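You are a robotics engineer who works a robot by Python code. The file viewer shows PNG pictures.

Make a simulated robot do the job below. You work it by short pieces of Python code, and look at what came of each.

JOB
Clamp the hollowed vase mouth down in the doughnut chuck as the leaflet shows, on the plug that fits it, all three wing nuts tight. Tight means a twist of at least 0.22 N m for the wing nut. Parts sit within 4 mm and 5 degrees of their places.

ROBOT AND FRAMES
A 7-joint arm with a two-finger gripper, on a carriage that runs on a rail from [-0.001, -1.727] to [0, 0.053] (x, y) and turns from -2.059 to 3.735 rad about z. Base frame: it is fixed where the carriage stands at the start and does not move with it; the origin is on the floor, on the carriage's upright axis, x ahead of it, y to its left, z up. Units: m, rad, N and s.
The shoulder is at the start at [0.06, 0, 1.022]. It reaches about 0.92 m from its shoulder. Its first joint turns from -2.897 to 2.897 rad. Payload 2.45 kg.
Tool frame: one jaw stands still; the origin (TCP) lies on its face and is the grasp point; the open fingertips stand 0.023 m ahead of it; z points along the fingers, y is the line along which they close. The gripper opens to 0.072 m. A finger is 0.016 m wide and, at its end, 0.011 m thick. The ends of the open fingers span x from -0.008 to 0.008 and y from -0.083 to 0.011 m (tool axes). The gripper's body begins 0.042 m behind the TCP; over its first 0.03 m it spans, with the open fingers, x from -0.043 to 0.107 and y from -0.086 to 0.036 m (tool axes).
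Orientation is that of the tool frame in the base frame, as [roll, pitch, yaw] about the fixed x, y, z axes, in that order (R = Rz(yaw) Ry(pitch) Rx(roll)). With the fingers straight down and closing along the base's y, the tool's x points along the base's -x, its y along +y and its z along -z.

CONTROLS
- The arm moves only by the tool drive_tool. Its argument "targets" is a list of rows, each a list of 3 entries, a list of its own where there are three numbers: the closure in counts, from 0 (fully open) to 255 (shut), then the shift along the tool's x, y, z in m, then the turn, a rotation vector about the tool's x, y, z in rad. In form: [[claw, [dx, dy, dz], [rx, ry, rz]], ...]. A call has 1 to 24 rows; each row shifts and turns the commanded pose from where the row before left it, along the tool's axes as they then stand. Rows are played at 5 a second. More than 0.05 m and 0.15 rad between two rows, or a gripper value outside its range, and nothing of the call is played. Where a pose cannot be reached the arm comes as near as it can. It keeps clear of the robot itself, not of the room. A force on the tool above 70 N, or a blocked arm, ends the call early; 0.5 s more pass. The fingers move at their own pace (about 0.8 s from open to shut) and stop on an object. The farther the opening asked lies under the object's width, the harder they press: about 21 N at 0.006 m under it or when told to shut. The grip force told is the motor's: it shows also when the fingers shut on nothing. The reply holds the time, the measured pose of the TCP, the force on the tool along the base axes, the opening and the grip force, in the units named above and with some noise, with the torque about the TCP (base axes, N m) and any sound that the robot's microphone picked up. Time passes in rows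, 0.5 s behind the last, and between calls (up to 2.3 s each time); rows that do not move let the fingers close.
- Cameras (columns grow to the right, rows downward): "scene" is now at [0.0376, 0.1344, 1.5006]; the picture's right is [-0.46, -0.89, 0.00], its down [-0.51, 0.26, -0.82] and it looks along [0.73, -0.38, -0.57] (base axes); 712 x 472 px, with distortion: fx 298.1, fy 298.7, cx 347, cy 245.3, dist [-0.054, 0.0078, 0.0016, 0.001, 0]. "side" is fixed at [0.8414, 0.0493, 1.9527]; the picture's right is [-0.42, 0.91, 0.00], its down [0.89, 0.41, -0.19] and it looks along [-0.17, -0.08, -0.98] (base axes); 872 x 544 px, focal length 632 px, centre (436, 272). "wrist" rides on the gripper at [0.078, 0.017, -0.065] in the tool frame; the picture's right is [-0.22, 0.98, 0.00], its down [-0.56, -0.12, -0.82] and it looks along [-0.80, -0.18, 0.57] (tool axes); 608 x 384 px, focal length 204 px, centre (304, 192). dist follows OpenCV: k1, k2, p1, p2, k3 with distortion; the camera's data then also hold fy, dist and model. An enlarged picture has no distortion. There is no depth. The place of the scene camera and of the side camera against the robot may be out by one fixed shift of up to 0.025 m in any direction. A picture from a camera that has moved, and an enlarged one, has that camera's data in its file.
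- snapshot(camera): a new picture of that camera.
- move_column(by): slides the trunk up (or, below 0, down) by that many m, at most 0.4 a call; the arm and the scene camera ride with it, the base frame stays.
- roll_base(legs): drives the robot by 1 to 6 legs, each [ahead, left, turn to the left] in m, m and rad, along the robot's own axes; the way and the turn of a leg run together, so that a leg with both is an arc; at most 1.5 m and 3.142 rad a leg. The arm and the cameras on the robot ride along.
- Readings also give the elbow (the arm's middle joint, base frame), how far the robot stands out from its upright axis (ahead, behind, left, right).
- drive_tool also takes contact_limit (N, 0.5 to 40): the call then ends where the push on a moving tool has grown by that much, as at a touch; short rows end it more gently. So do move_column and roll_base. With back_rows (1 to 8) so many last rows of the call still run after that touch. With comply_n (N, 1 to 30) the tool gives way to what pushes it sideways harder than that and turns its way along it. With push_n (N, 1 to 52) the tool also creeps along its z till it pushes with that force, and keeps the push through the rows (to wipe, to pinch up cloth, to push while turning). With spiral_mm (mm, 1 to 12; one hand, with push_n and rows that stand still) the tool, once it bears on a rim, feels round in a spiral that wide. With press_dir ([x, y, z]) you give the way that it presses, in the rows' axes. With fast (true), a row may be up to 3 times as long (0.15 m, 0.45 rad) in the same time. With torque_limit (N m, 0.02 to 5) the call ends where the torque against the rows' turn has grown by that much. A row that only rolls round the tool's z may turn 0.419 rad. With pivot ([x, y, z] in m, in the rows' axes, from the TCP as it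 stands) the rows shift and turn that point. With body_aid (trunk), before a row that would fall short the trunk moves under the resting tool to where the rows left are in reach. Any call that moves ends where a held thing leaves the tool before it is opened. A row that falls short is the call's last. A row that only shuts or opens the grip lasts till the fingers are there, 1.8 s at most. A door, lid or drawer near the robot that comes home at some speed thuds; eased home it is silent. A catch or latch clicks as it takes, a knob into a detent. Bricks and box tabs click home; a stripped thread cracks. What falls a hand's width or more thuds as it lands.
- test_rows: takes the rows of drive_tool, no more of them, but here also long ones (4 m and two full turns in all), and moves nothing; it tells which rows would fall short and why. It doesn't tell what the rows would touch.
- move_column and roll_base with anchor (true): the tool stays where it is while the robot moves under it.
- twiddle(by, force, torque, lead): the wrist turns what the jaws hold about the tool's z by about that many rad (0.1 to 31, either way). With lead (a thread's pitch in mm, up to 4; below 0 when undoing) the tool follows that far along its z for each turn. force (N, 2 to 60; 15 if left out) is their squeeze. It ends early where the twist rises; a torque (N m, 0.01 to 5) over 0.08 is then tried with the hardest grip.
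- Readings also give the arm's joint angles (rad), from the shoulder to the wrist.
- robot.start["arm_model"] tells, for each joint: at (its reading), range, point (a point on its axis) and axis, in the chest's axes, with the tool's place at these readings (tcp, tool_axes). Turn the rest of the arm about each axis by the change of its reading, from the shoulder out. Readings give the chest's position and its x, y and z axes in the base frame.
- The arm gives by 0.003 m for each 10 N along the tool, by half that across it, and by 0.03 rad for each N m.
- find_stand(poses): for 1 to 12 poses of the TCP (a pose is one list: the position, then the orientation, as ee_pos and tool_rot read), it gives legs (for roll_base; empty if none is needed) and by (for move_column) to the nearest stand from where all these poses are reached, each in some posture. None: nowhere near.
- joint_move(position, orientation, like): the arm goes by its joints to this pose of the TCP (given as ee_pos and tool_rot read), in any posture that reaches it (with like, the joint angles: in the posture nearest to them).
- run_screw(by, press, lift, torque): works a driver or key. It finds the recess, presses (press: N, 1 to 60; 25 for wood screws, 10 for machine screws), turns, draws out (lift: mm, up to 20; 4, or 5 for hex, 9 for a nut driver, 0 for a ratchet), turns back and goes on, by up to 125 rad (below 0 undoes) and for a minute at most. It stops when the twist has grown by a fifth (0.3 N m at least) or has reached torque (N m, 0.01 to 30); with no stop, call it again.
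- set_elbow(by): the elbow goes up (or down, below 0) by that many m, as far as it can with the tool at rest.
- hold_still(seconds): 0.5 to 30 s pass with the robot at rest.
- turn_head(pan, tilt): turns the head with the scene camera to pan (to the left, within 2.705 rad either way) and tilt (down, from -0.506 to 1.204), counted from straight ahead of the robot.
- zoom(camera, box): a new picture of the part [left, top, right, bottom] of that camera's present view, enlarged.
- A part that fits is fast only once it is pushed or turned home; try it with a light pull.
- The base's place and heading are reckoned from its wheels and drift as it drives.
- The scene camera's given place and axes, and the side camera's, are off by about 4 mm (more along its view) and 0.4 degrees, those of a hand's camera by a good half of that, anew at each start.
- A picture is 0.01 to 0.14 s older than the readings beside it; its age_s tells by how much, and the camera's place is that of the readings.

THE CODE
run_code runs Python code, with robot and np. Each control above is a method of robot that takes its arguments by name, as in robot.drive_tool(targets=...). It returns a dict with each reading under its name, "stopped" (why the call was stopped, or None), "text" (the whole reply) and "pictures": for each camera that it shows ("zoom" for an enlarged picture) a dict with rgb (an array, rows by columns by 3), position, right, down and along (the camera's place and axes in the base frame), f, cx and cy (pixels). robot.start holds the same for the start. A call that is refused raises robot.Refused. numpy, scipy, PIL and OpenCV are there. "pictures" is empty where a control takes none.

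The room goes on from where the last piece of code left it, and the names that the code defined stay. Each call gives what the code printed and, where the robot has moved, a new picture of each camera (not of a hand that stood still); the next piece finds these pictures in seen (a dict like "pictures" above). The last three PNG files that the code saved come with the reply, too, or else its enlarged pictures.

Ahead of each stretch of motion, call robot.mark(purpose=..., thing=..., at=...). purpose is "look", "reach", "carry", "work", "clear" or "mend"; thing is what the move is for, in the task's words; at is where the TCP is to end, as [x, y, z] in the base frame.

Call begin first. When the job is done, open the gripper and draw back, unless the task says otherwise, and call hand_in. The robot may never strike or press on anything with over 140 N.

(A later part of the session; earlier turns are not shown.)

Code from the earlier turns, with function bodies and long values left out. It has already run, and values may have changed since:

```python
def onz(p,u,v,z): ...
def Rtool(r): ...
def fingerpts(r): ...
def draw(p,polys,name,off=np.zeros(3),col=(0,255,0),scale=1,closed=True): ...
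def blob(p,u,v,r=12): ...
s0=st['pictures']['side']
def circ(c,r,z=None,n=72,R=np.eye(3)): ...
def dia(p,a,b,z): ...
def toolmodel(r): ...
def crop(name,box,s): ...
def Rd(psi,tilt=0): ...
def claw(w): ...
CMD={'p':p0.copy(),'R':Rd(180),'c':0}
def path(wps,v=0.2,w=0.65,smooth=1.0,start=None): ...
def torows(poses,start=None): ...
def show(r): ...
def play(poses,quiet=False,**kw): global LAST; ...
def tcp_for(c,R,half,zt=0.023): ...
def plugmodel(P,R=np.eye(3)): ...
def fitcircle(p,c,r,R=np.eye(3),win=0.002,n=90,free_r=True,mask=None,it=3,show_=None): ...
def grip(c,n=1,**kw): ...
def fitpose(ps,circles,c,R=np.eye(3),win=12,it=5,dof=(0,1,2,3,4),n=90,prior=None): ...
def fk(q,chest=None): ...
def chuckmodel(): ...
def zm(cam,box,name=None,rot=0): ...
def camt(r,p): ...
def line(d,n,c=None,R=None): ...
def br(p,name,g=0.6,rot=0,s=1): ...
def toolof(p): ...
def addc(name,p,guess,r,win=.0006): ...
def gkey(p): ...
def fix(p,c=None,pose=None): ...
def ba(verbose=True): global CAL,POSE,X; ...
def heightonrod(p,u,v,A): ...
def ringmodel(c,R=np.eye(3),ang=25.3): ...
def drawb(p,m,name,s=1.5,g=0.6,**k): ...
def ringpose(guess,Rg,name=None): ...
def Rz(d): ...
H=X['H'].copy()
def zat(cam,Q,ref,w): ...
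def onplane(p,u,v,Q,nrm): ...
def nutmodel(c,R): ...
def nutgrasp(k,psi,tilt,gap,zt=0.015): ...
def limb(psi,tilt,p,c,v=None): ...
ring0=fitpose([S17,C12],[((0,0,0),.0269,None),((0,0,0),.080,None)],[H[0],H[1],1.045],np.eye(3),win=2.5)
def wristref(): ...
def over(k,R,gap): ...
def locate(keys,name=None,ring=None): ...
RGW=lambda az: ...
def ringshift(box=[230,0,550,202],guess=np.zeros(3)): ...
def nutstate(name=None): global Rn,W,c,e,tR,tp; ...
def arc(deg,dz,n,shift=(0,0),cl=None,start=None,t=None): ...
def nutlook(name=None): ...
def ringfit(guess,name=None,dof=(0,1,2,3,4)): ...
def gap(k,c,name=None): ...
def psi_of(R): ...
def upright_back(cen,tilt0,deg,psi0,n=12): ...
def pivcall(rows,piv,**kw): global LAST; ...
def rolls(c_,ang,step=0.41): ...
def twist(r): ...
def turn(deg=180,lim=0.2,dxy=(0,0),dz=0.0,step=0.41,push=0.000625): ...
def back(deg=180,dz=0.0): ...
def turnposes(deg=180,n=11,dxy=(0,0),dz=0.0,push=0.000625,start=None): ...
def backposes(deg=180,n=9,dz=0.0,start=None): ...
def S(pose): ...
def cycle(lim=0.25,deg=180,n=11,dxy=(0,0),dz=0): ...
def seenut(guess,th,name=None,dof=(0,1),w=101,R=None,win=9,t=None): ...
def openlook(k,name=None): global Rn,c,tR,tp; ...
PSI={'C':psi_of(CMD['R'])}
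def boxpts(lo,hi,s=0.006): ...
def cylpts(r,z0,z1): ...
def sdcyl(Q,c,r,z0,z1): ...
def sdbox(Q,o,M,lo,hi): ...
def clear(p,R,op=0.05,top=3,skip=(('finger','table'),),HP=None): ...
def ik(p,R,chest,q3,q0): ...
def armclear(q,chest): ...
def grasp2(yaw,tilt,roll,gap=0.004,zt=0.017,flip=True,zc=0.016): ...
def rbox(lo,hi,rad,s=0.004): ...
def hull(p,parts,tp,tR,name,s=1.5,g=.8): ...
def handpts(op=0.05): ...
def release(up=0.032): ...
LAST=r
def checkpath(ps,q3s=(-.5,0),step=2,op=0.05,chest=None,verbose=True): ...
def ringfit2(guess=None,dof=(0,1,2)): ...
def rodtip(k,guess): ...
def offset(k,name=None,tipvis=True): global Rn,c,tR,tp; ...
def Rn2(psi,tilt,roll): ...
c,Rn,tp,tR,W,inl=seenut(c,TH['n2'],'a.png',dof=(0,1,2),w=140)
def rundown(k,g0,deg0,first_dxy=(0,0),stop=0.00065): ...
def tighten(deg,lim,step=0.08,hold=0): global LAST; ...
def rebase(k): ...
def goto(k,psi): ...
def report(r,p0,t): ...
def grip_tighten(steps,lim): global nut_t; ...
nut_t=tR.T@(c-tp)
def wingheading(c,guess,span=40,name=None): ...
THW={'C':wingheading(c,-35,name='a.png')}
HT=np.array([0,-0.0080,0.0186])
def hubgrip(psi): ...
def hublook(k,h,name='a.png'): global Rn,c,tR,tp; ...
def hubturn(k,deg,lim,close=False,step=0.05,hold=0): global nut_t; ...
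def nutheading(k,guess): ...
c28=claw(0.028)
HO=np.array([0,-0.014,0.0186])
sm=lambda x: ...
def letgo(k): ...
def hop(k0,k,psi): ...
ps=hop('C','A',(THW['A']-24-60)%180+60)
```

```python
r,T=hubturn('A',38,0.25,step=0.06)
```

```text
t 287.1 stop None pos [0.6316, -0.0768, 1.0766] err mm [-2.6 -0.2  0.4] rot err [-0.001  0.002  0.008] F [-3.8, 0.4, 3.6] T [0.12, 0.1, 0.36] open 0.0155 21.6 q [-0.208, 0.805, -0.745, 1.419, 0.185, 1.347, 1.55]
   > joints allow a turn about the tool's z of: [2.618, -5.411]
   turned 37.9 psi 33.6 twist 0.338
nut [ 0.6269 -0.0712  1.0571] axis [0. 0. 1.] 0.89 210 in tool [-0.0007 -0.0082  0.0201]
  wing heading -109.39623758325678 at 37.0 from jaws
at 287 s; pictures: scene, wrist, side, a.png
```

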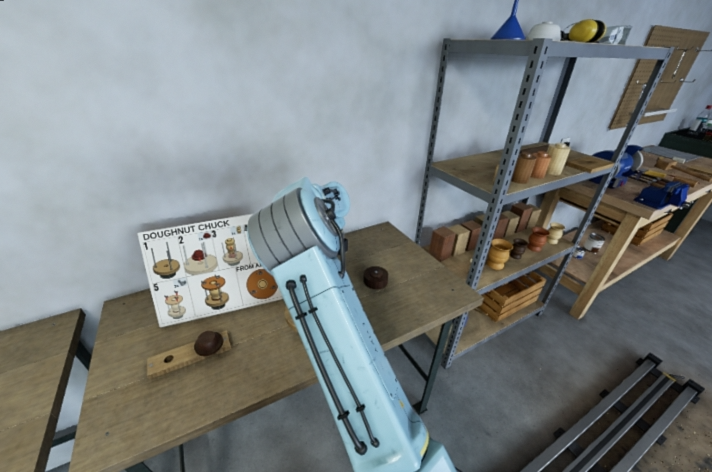

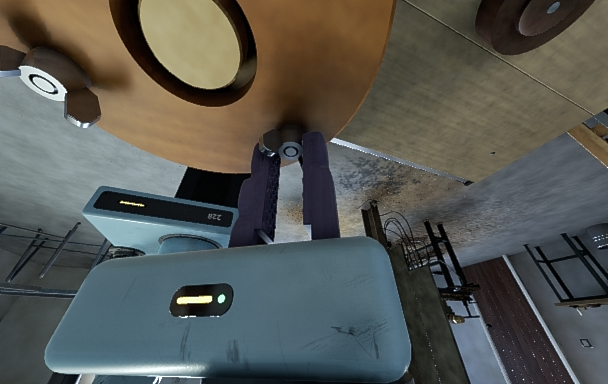

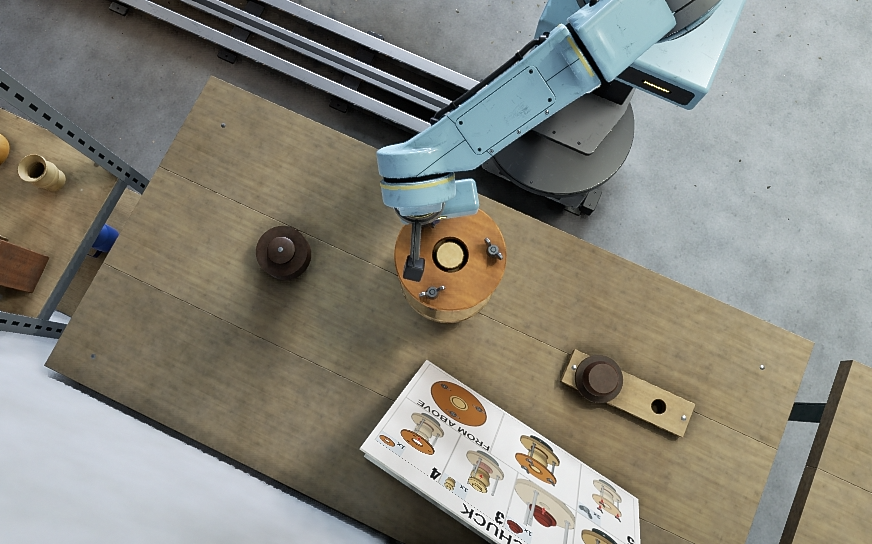

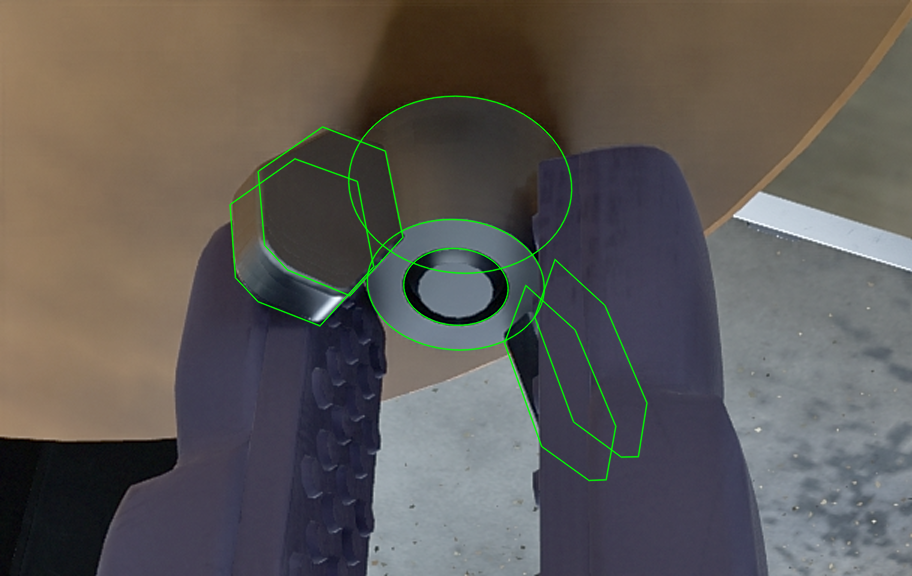

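```python
ps=hop('A','B',40.4)
robot.mark(purpose='reach',thing='third wing nut',at=[round(float(a),4) for a in ps[-1][0]])
r=play(ps);hublook('B',0.014,'b.png');gap('B',c)
ct=tR.T@(c-tp)
if not r['stopped'] and np.linalg.norm(ct-HO)<0.004:
    robot.mark(purpose='work',thing='third wing nut',at=[round(float(a),4) for a in (np.r_[X['B'][:2],1.057]-Rd(-15)@HT)])
    r,T=hubturn('B',48,0.38,close=True,step=0.055)
```

```text
rebase [-0.5373 -0.0521 -0.5159]
t 290.9 stop None pos [0.6355, 0.0253, 1.0766] err mm [-1.4 -0.9  1. ] rot err [-0.002  0.002 -0.002] F [0.1, -0.4, -0.3] T [-0.01, 0.01, 0.0] open 0.0277 0.0 q [-0.387, 0.778, -0.726, 1.466, 0.18, 1.306, 1.628]
   > joints allow a turn about the tool's z of: [2.618, -5.411]
nut [0.6279 0.0366 1.0571] axis [0. 0. 1.] 0.93 198 in tool [ 0.     -0.0144  0.0178]
  wing heading -116.60953468828075 at 23.0 from jaws
  gap mm -0.12 ring [ 0.6582 -0.0172  1.0449] tilt [ 0.0058 -0.0033] (0.94, 269) nut-ring xy err [0.0176 0.235 ]
t 295.5 stop None pos [0.6263, 0.0286, 1.0778] err mm [-0.2 -0.6  1.6] rot err [ 0.005 -0.002  0.003] F [1.1, 3.6, 2.0] T [0.16, -0.04, 0.15] open 0.0148 21.0 q [-0.518, 0.843, -0.969, 1.511, 0.34, 1.395, 2.288]
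   > joints allow a turn about the tool's z of: [1.92, -6.283]
   turned 47.7 psi -7.4 twist 0.155
nut [0.6272 0.0378 1.0579] axis [0. 0. 1.] 0.85 208 in tool [-0.0002 -0.0079  0.021 ]
  wing heading -154.47361282100945 at 33.0 from jaws
at 295 s; pictures: scene, wrist, side, b.png, a.png
```

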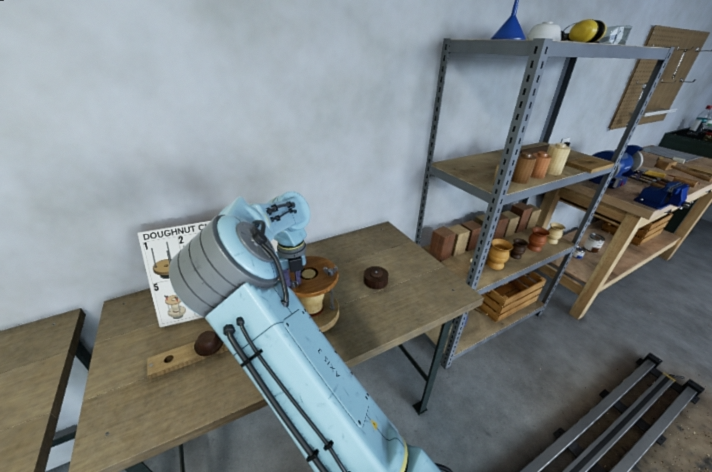

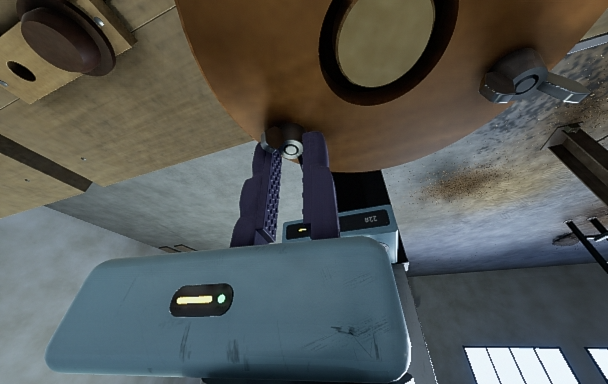

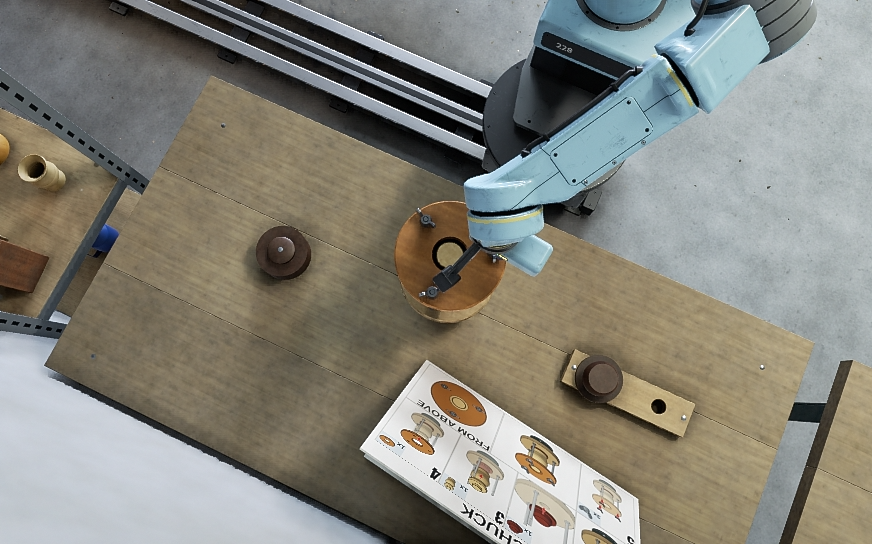

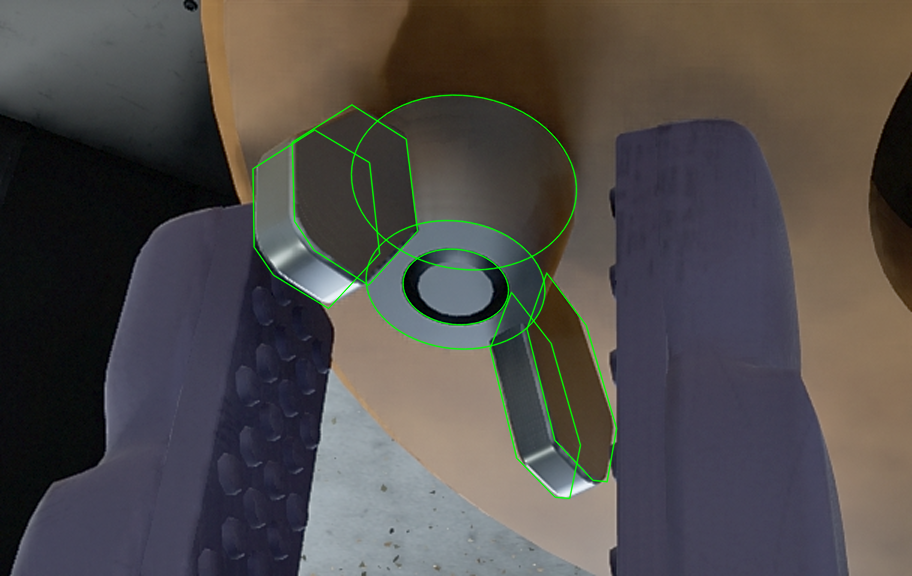

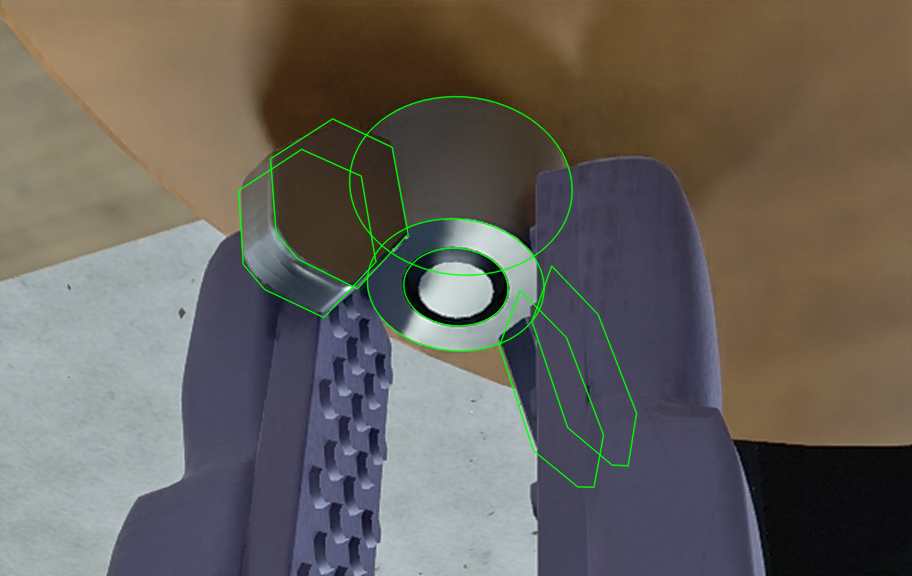

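```python
def hubturn(k,deg,lim,close=False,step=0.05,hold=0,dz=0.0):
    global nut_t
    ct=tR.T@(c-tp);rows=[]
    if close:
        d=(ct-HT)*[0.8,1,0.7];nut_t=ct-d;rows=[[CMD['c'],[float(a) for a in d],[0,0,0]],[255,[0,0,0],[0,0,0]]]
    else: nut_t=ct
    n=max(1,int(np.ceil(np.radians(deg)/step)));a=np.radians(deg)/n
    rows+=[[255,[0,0,round(dz/n,7)],[0,0,round(a,6)]]]*n+[[255,[0,0,0],[0,0,0]]]*hold
    p0=psi_of(Rtool(LAST));r=pivcall(rows,nut_t,torque_limit=lim);T=report(r,p0,nut_t)
    hublook(k,0.008);return r,T
nut_t=tR.T@(c-tp);tt=robot.test_rows(targets=torows(arc(65,0,12)))['text'];print(tt)
if tt.startswith('every'):
    r,T=hubturn('B',54,0.3,step=0.06,dz=0.0008);print(r['elbow'])
```

```text
every row is in reach
t 300.0 stop stopped in row 15: the torque grew by the amount asked; the commanded pose is now the measured one pos [0.6196, 0.0317, 1.0772] err mm [-1.7 -0.3  1.8] rot err [ 0.003 -0.004  0.   ] F [1.3, 1.8, -0.3] T [0.02, -0.01, 0.14] open 0.0151 21.1 q [-0.634, 0.995, -1.264, 1.534, 0.499, 1.593, 2.833]
   > joints allow a turn about the tool's z of: [1.047, -6.283]
   > stopped in row 15: the torque grew by the amount asked; the commanded pose is now the measured one
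   turned 44.4 psi -51.9 twist 0.136
nut [0.6258 0.0374 1.0567] axis [0. 0. 1.] 0.78 210 in tool [-0.0006 -0.0079  0.021 ]
  wing heading -197.1169655499616 at 34.5 from jaws
[0.3627, 0.2231, 1.3116]
at 300 s; pictures: scene, wrist, side, a.png
```

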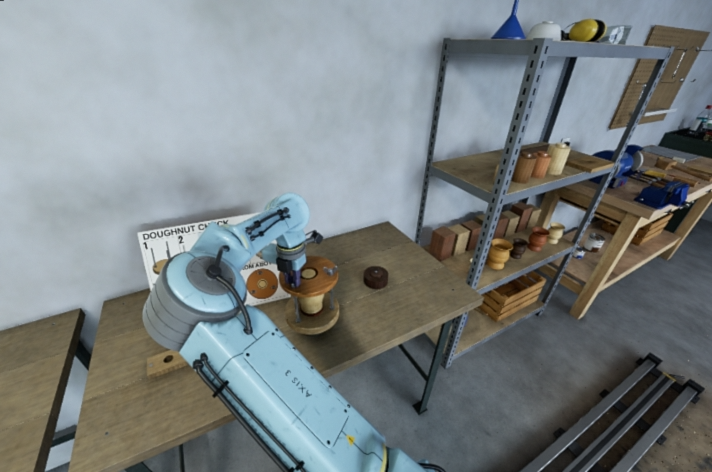

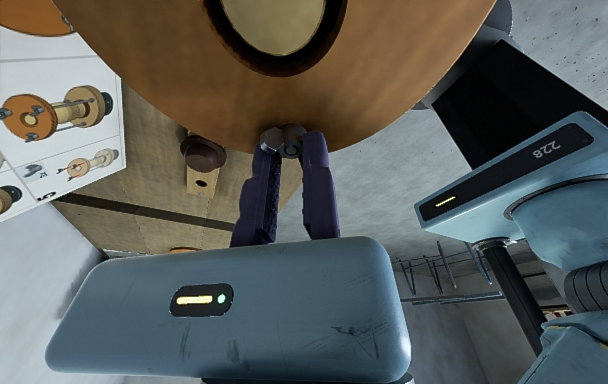

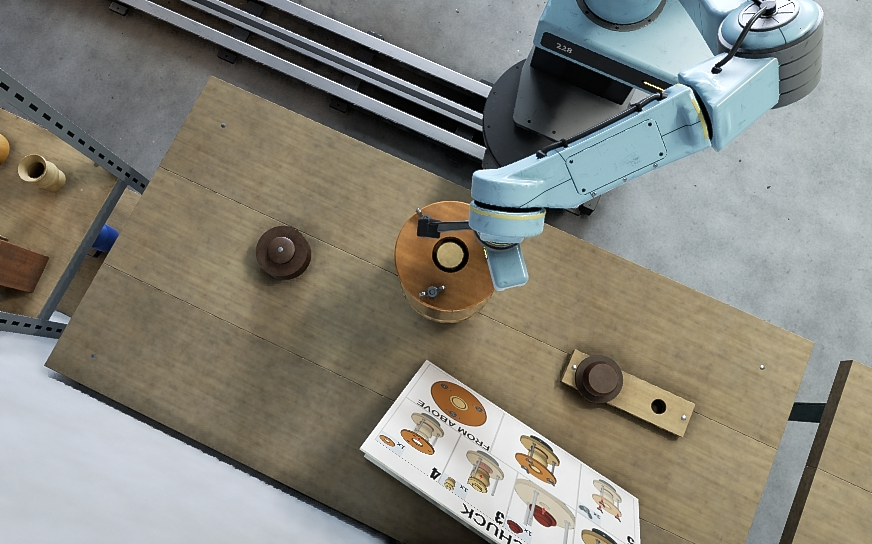

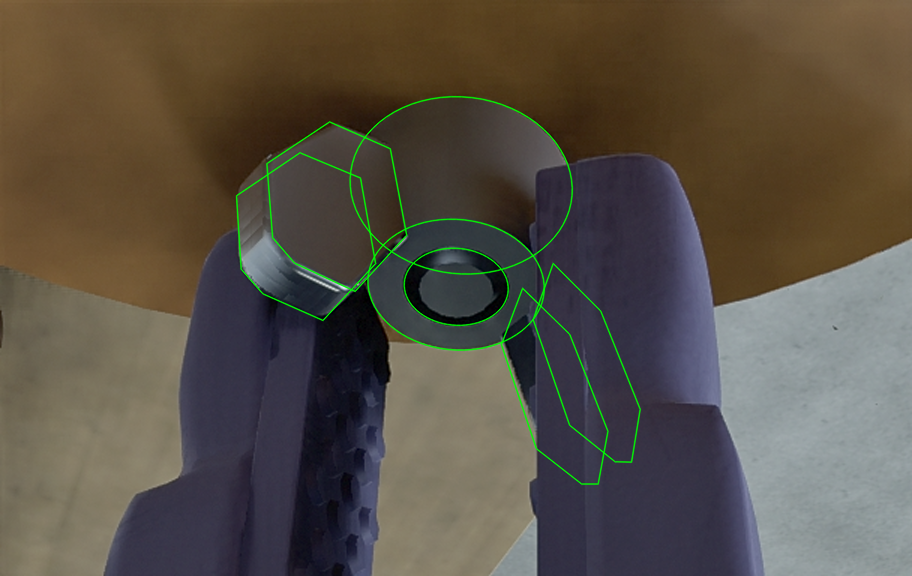

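```python
r,T=hubturn('B',4.5,0.45,step=0.03)
```

```text
t 301.3 stop None pos [0.6193, 0.0321, 1.0772] err mm [-1.6 -0.4  1.8] rot err [ 0.003 -0.004  0.015] F [-1.3, 0.3, 1.4] T [-0.05, 0.05, 0.4] open 0.0151 21.4 q [-0.654, 1.056, -1.356, 1.534, 0.538, 1.679, 2.82]
   > joints allow a turn about the tool's z of: [1.047, -6.283]
   turned 3.7 psi -55.5 twist 0.392
nut [0.6269 0.0376 1.0567] axis [0. 0. 1.] 0.8 209 in tool [-0.0006 -0.008   0.0212]
  wing heading -199.380415284835 at 36.0 from jaws
at 301 s; pictures: scene, wrist, side, a.png
```

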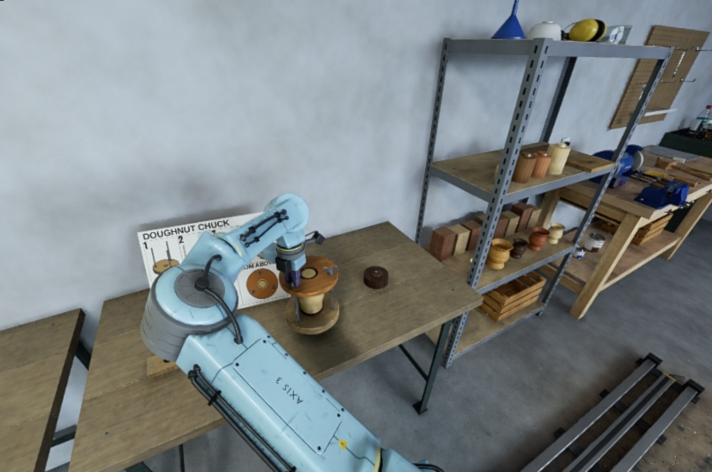

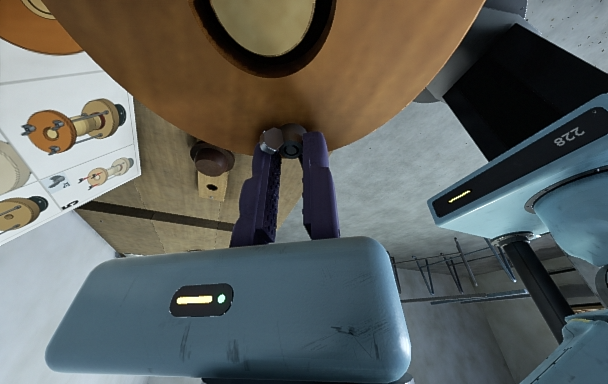

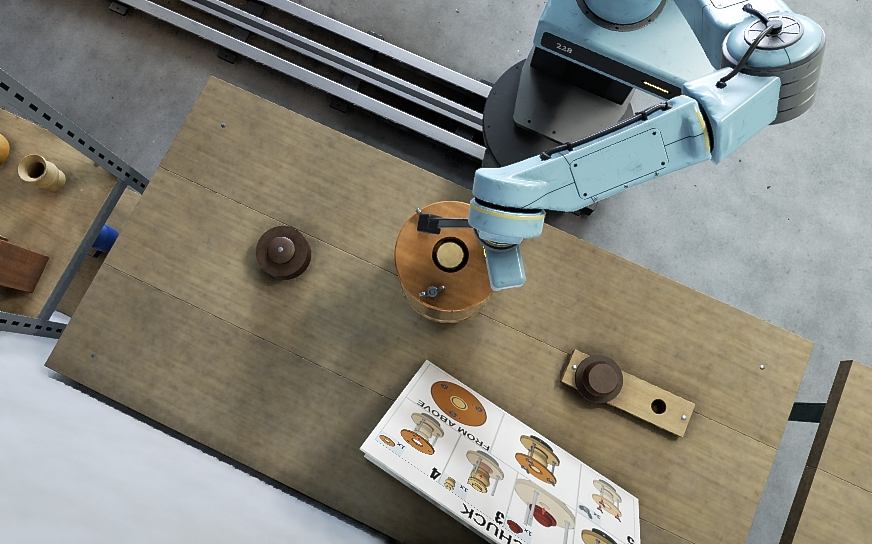

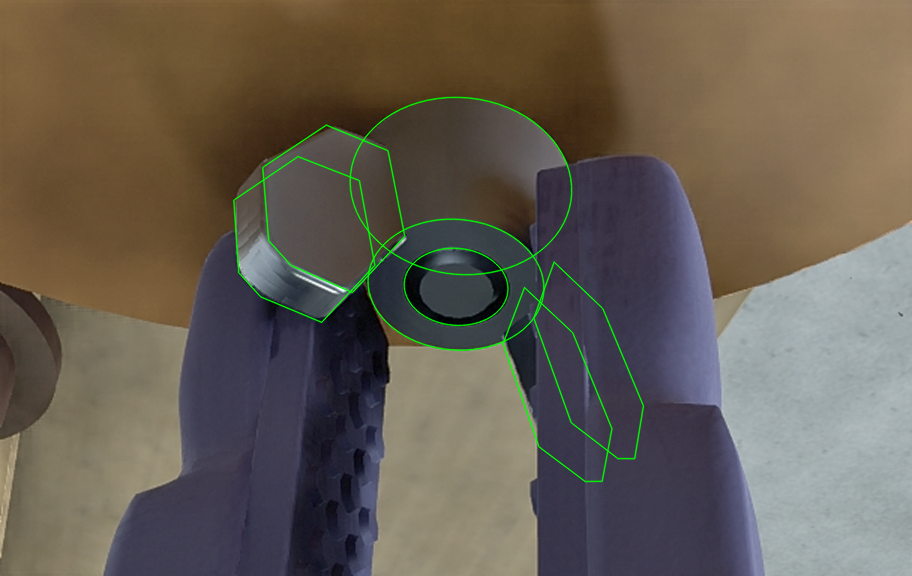

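```python
ps=hop('B','C',109.0)
robot.mark(purpose='reach',thing='first wing nut',at=[round(float(a),4) for a in ps[-1][0]])
r=play(ps,fast=True);hublook('C',0.014,'b.png');gap('C',c)
ct=tR.T@(c-tp);slack=35.5-(THW['C']-psi_of(tR))%180;print(slack)
if not r['stopped'] and np.linalg.norm(ct-HO)<0.0045 and 5<slack<18:
    robot.mark(purpose='work',thing='first wing nut',at=[round(float(a),4) for a in (np.r_[X['C'][:2],1.057]-Rd(93)@HT)])
    r,T=hubturn('C',slack+4.5,0.45,close=True,step=0.05)
```

```text
rebase [ 0.8551 -0.6583  2.0714]
t 306.5 stop None pos [0.7341, -0.0104, 1.0763] err mm [-0.4  1.6  0.7] rot err [ 0.001 -0.001 -0.003] F [-0.2, -0.5, 0.7] T [0.02, -0.02, 0.04] open 0.0285 0.1 q [-0.103, 0.99, -0.492, 0.892, -0.052, 1.597, 0.478]
   > joints allow a turn about the tool's z of: [3.491, -3.84]
nut [ 0.7224 -0.0164  1.0559] axis [0. 0. 1.] 0.91 201 in tool [-0.0021 -0.015   0.019 ]
  wing heading -46.52489973781077 at 24.5 from jaws
  gap mm -0.13 ring [ 0.6594 -0.0165  1.0441] tilt [0.0017 0.0004] (0.94, 247) nut-ring xy err [-0.0875 -0.1425]
11.0
t 309.6 stop stopped in row 8: the torque grew by the amount asked; the commanded pose is now the measured one pos [0.7277, -0.0174, 1.0755] err mm [-1.2  0.2  0.2] rot err [ 0.006 -0.     0.   ] F [1.9, 1.2, 0.2] T [0.01, -0.04, 0.27] open 0.0158 20.9 q [-0.117, 0.984, -0.545, 0.922, -0.009, 1.595, 0.675]
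   > joints allow a turn about the tool's z of: [3.316, -4.189]
   > stopped in row 8: the torque grew by the amount asked; the commanded pose is now the measured one
   turned 13.2 psi 95.6 twist 0.277
nut [ 0.7211 -0.0172  1.0558] axis [0. 0. 1.] 0.81 207 in tool [-0.0006 -0.0083  0.0195]
  wing heading -46.95952751679883 at 37.5 from jaws
at 310 s; pictures: scene, wrist, side, b.png, a.png
```

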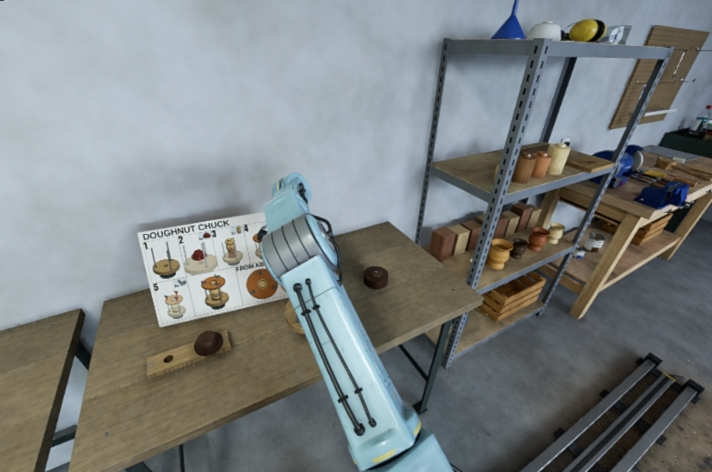

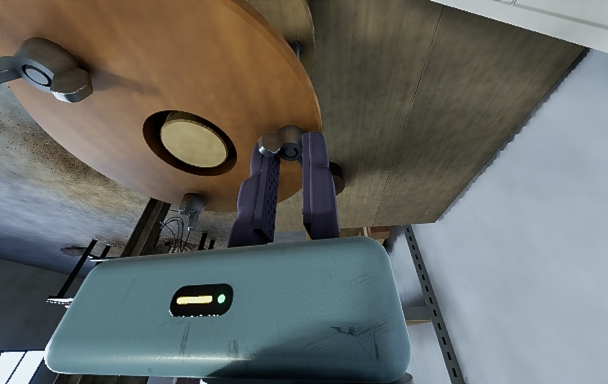

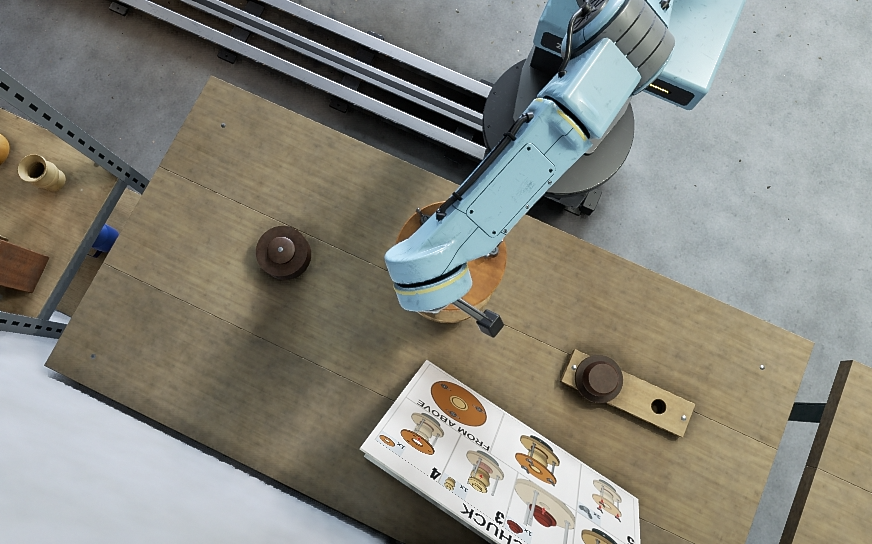

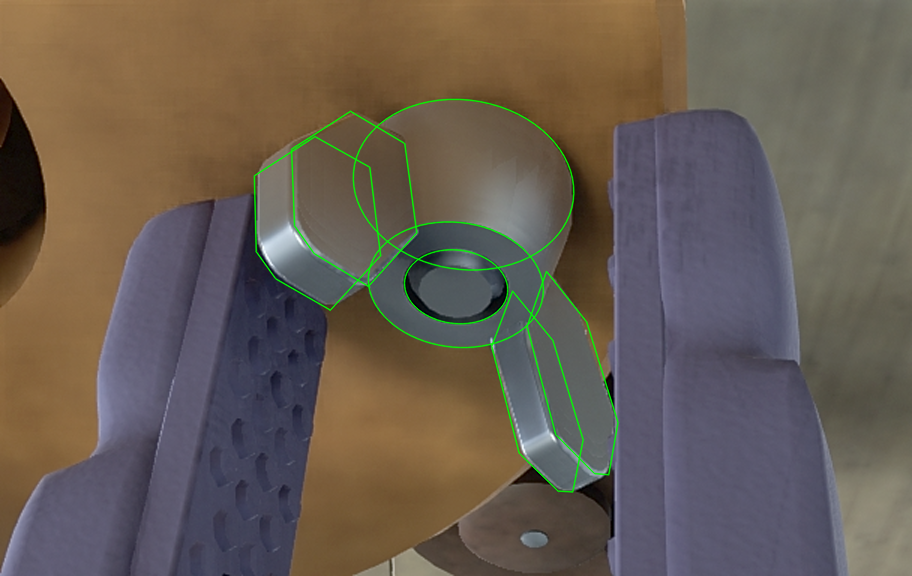

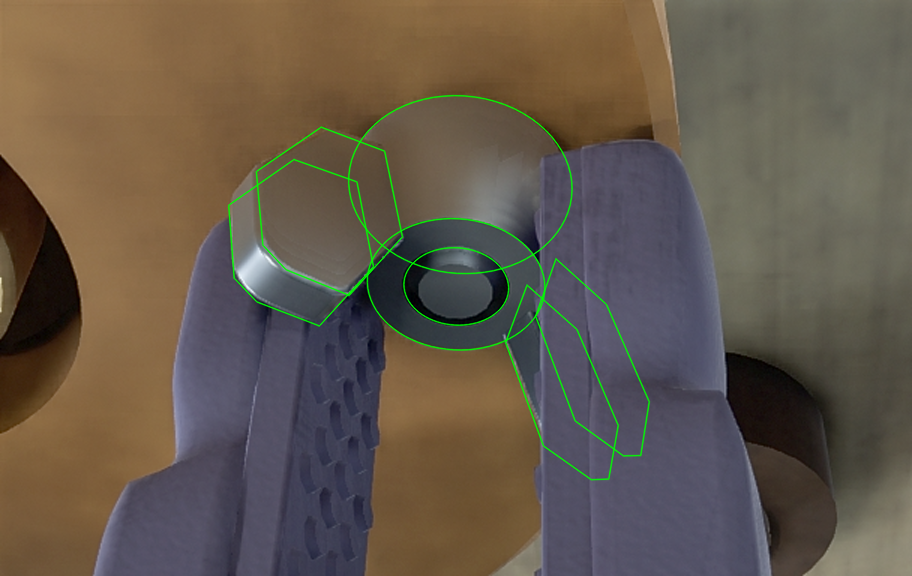

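```python
ps,c0=letgo('C');Rk=ps[-1][1];end=np.array([0.54,0.12,1.19])
robot.mark(purpose='clear',thing='first wing nut',at=[float(a) for a in end])
ps+=path([(ps[-1][0]+[0,0,0.04],Rk,c28,0.08),(end,Rk,0)],v=0.18,start=S(ps[-1]))
r=play(ps)
S20=zm('side',[375,190,535,330],'a.png');C20=zm('scene',[252,245,371,345]);br(C20,'b.png',g=.8,s=1.5)
o=fitpose([S20,C20],[((0,0,0),.0269,None),((0,0,0),.080,None)],ring0[0],np.eye(3),win=4);print('ring',o[0]-[*H[:2],0],o[1][:,2],o[2:])
print('ring side',fitcircle(S20,ring0[0],.080,win=.001),'tenon',fitcircle(S20,[*H[:2],1.044],.019,win=.001),H)
print('dark plug',fitcircle(zat('side',X['D'],s0,145),X['D'],.024,win=.0015),X['D'])
```

```text
rebase [0.2443 2.3506 0.8737]
t 313.0 stop None pos [0.5369, 0.1174, 1.192] err mm [-3.1 -2.6  2. ] rot err [ 0.007 -0.001 -0.009] F [-0.7, -0.5, 0.1] T [0.0, 0.0, -0.01] open 0.0708 0.0 q [-0.616, 0.398, -0.646, 1.662, -0.126, 1.381, 0.972]
   > joints allow a turn about the tool's z of: [3.665, -4.363]
ring [-0.0009  0.      1.0444] [-0.0026  0.0037  1.    ] (0.83, 242)
ring side (array([ 0.6583, -0.0166,  1.0452]), np.float64(0.07989), np.float64(0.98)) tenon (array([ 0.6585, -0.0171,  1.044 ]), np.float64(0.01909), np.float64(0.76)) [ 0.659  -0.0166  0.9097]
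dark plug (array([0.7089, 0.288 , 0.8893]), np.float64(0.02397), np.float64(1.0)) [0.7088 0.2883 0.8893]
at 313 s; pictures: scene, wrist, side, a.png, b.png
```

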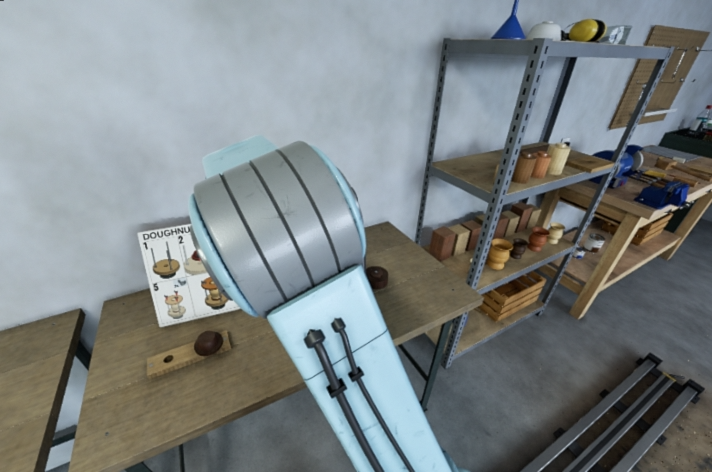

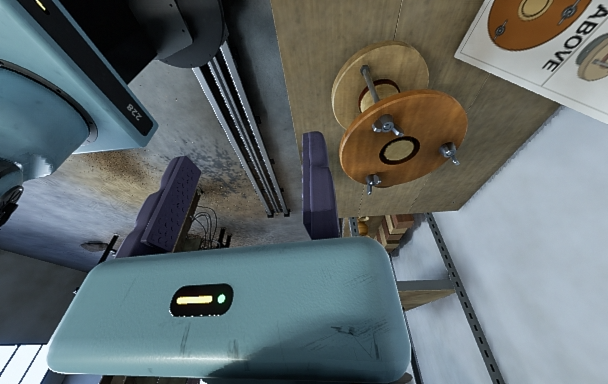

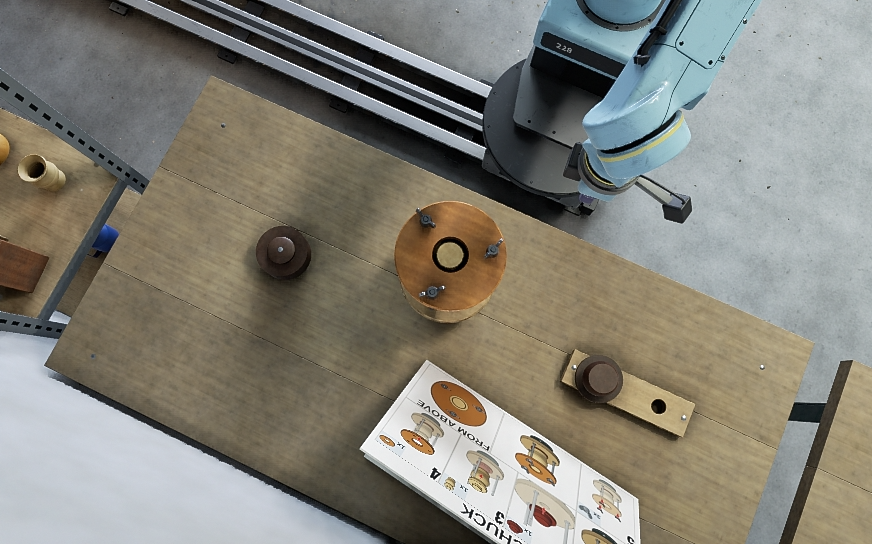

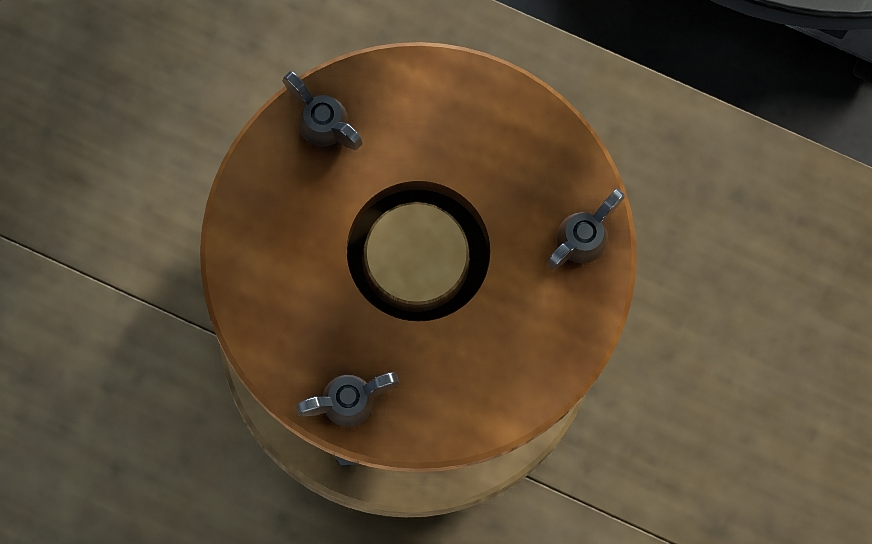

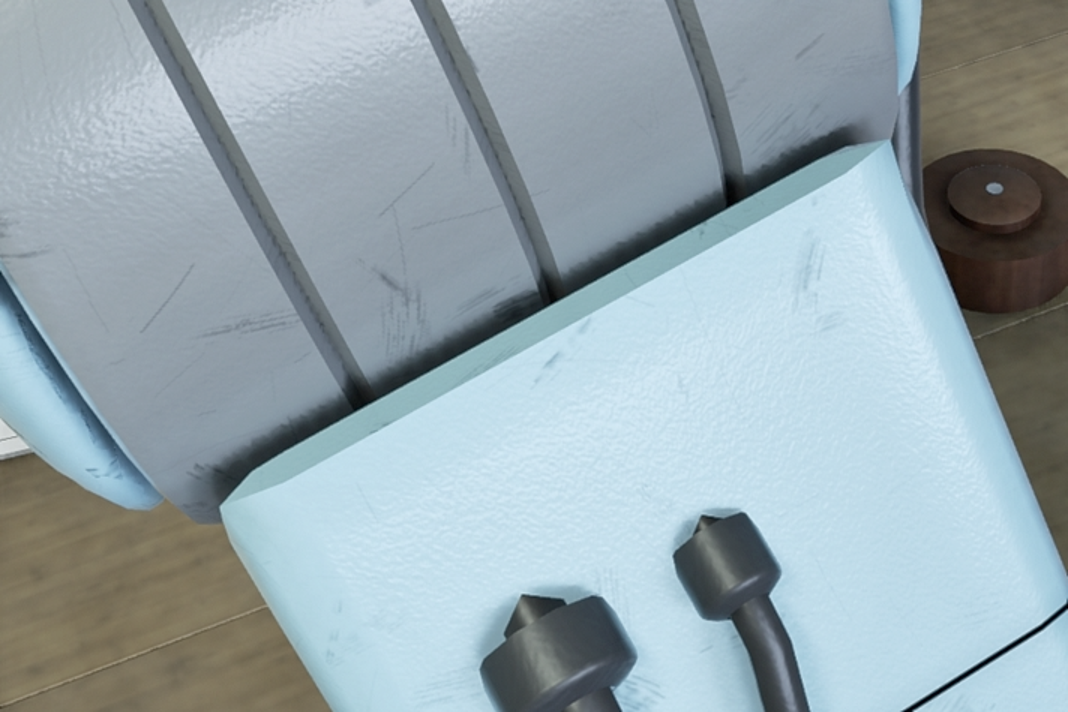

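Request:
hand_in()

```text
Handed in.
```

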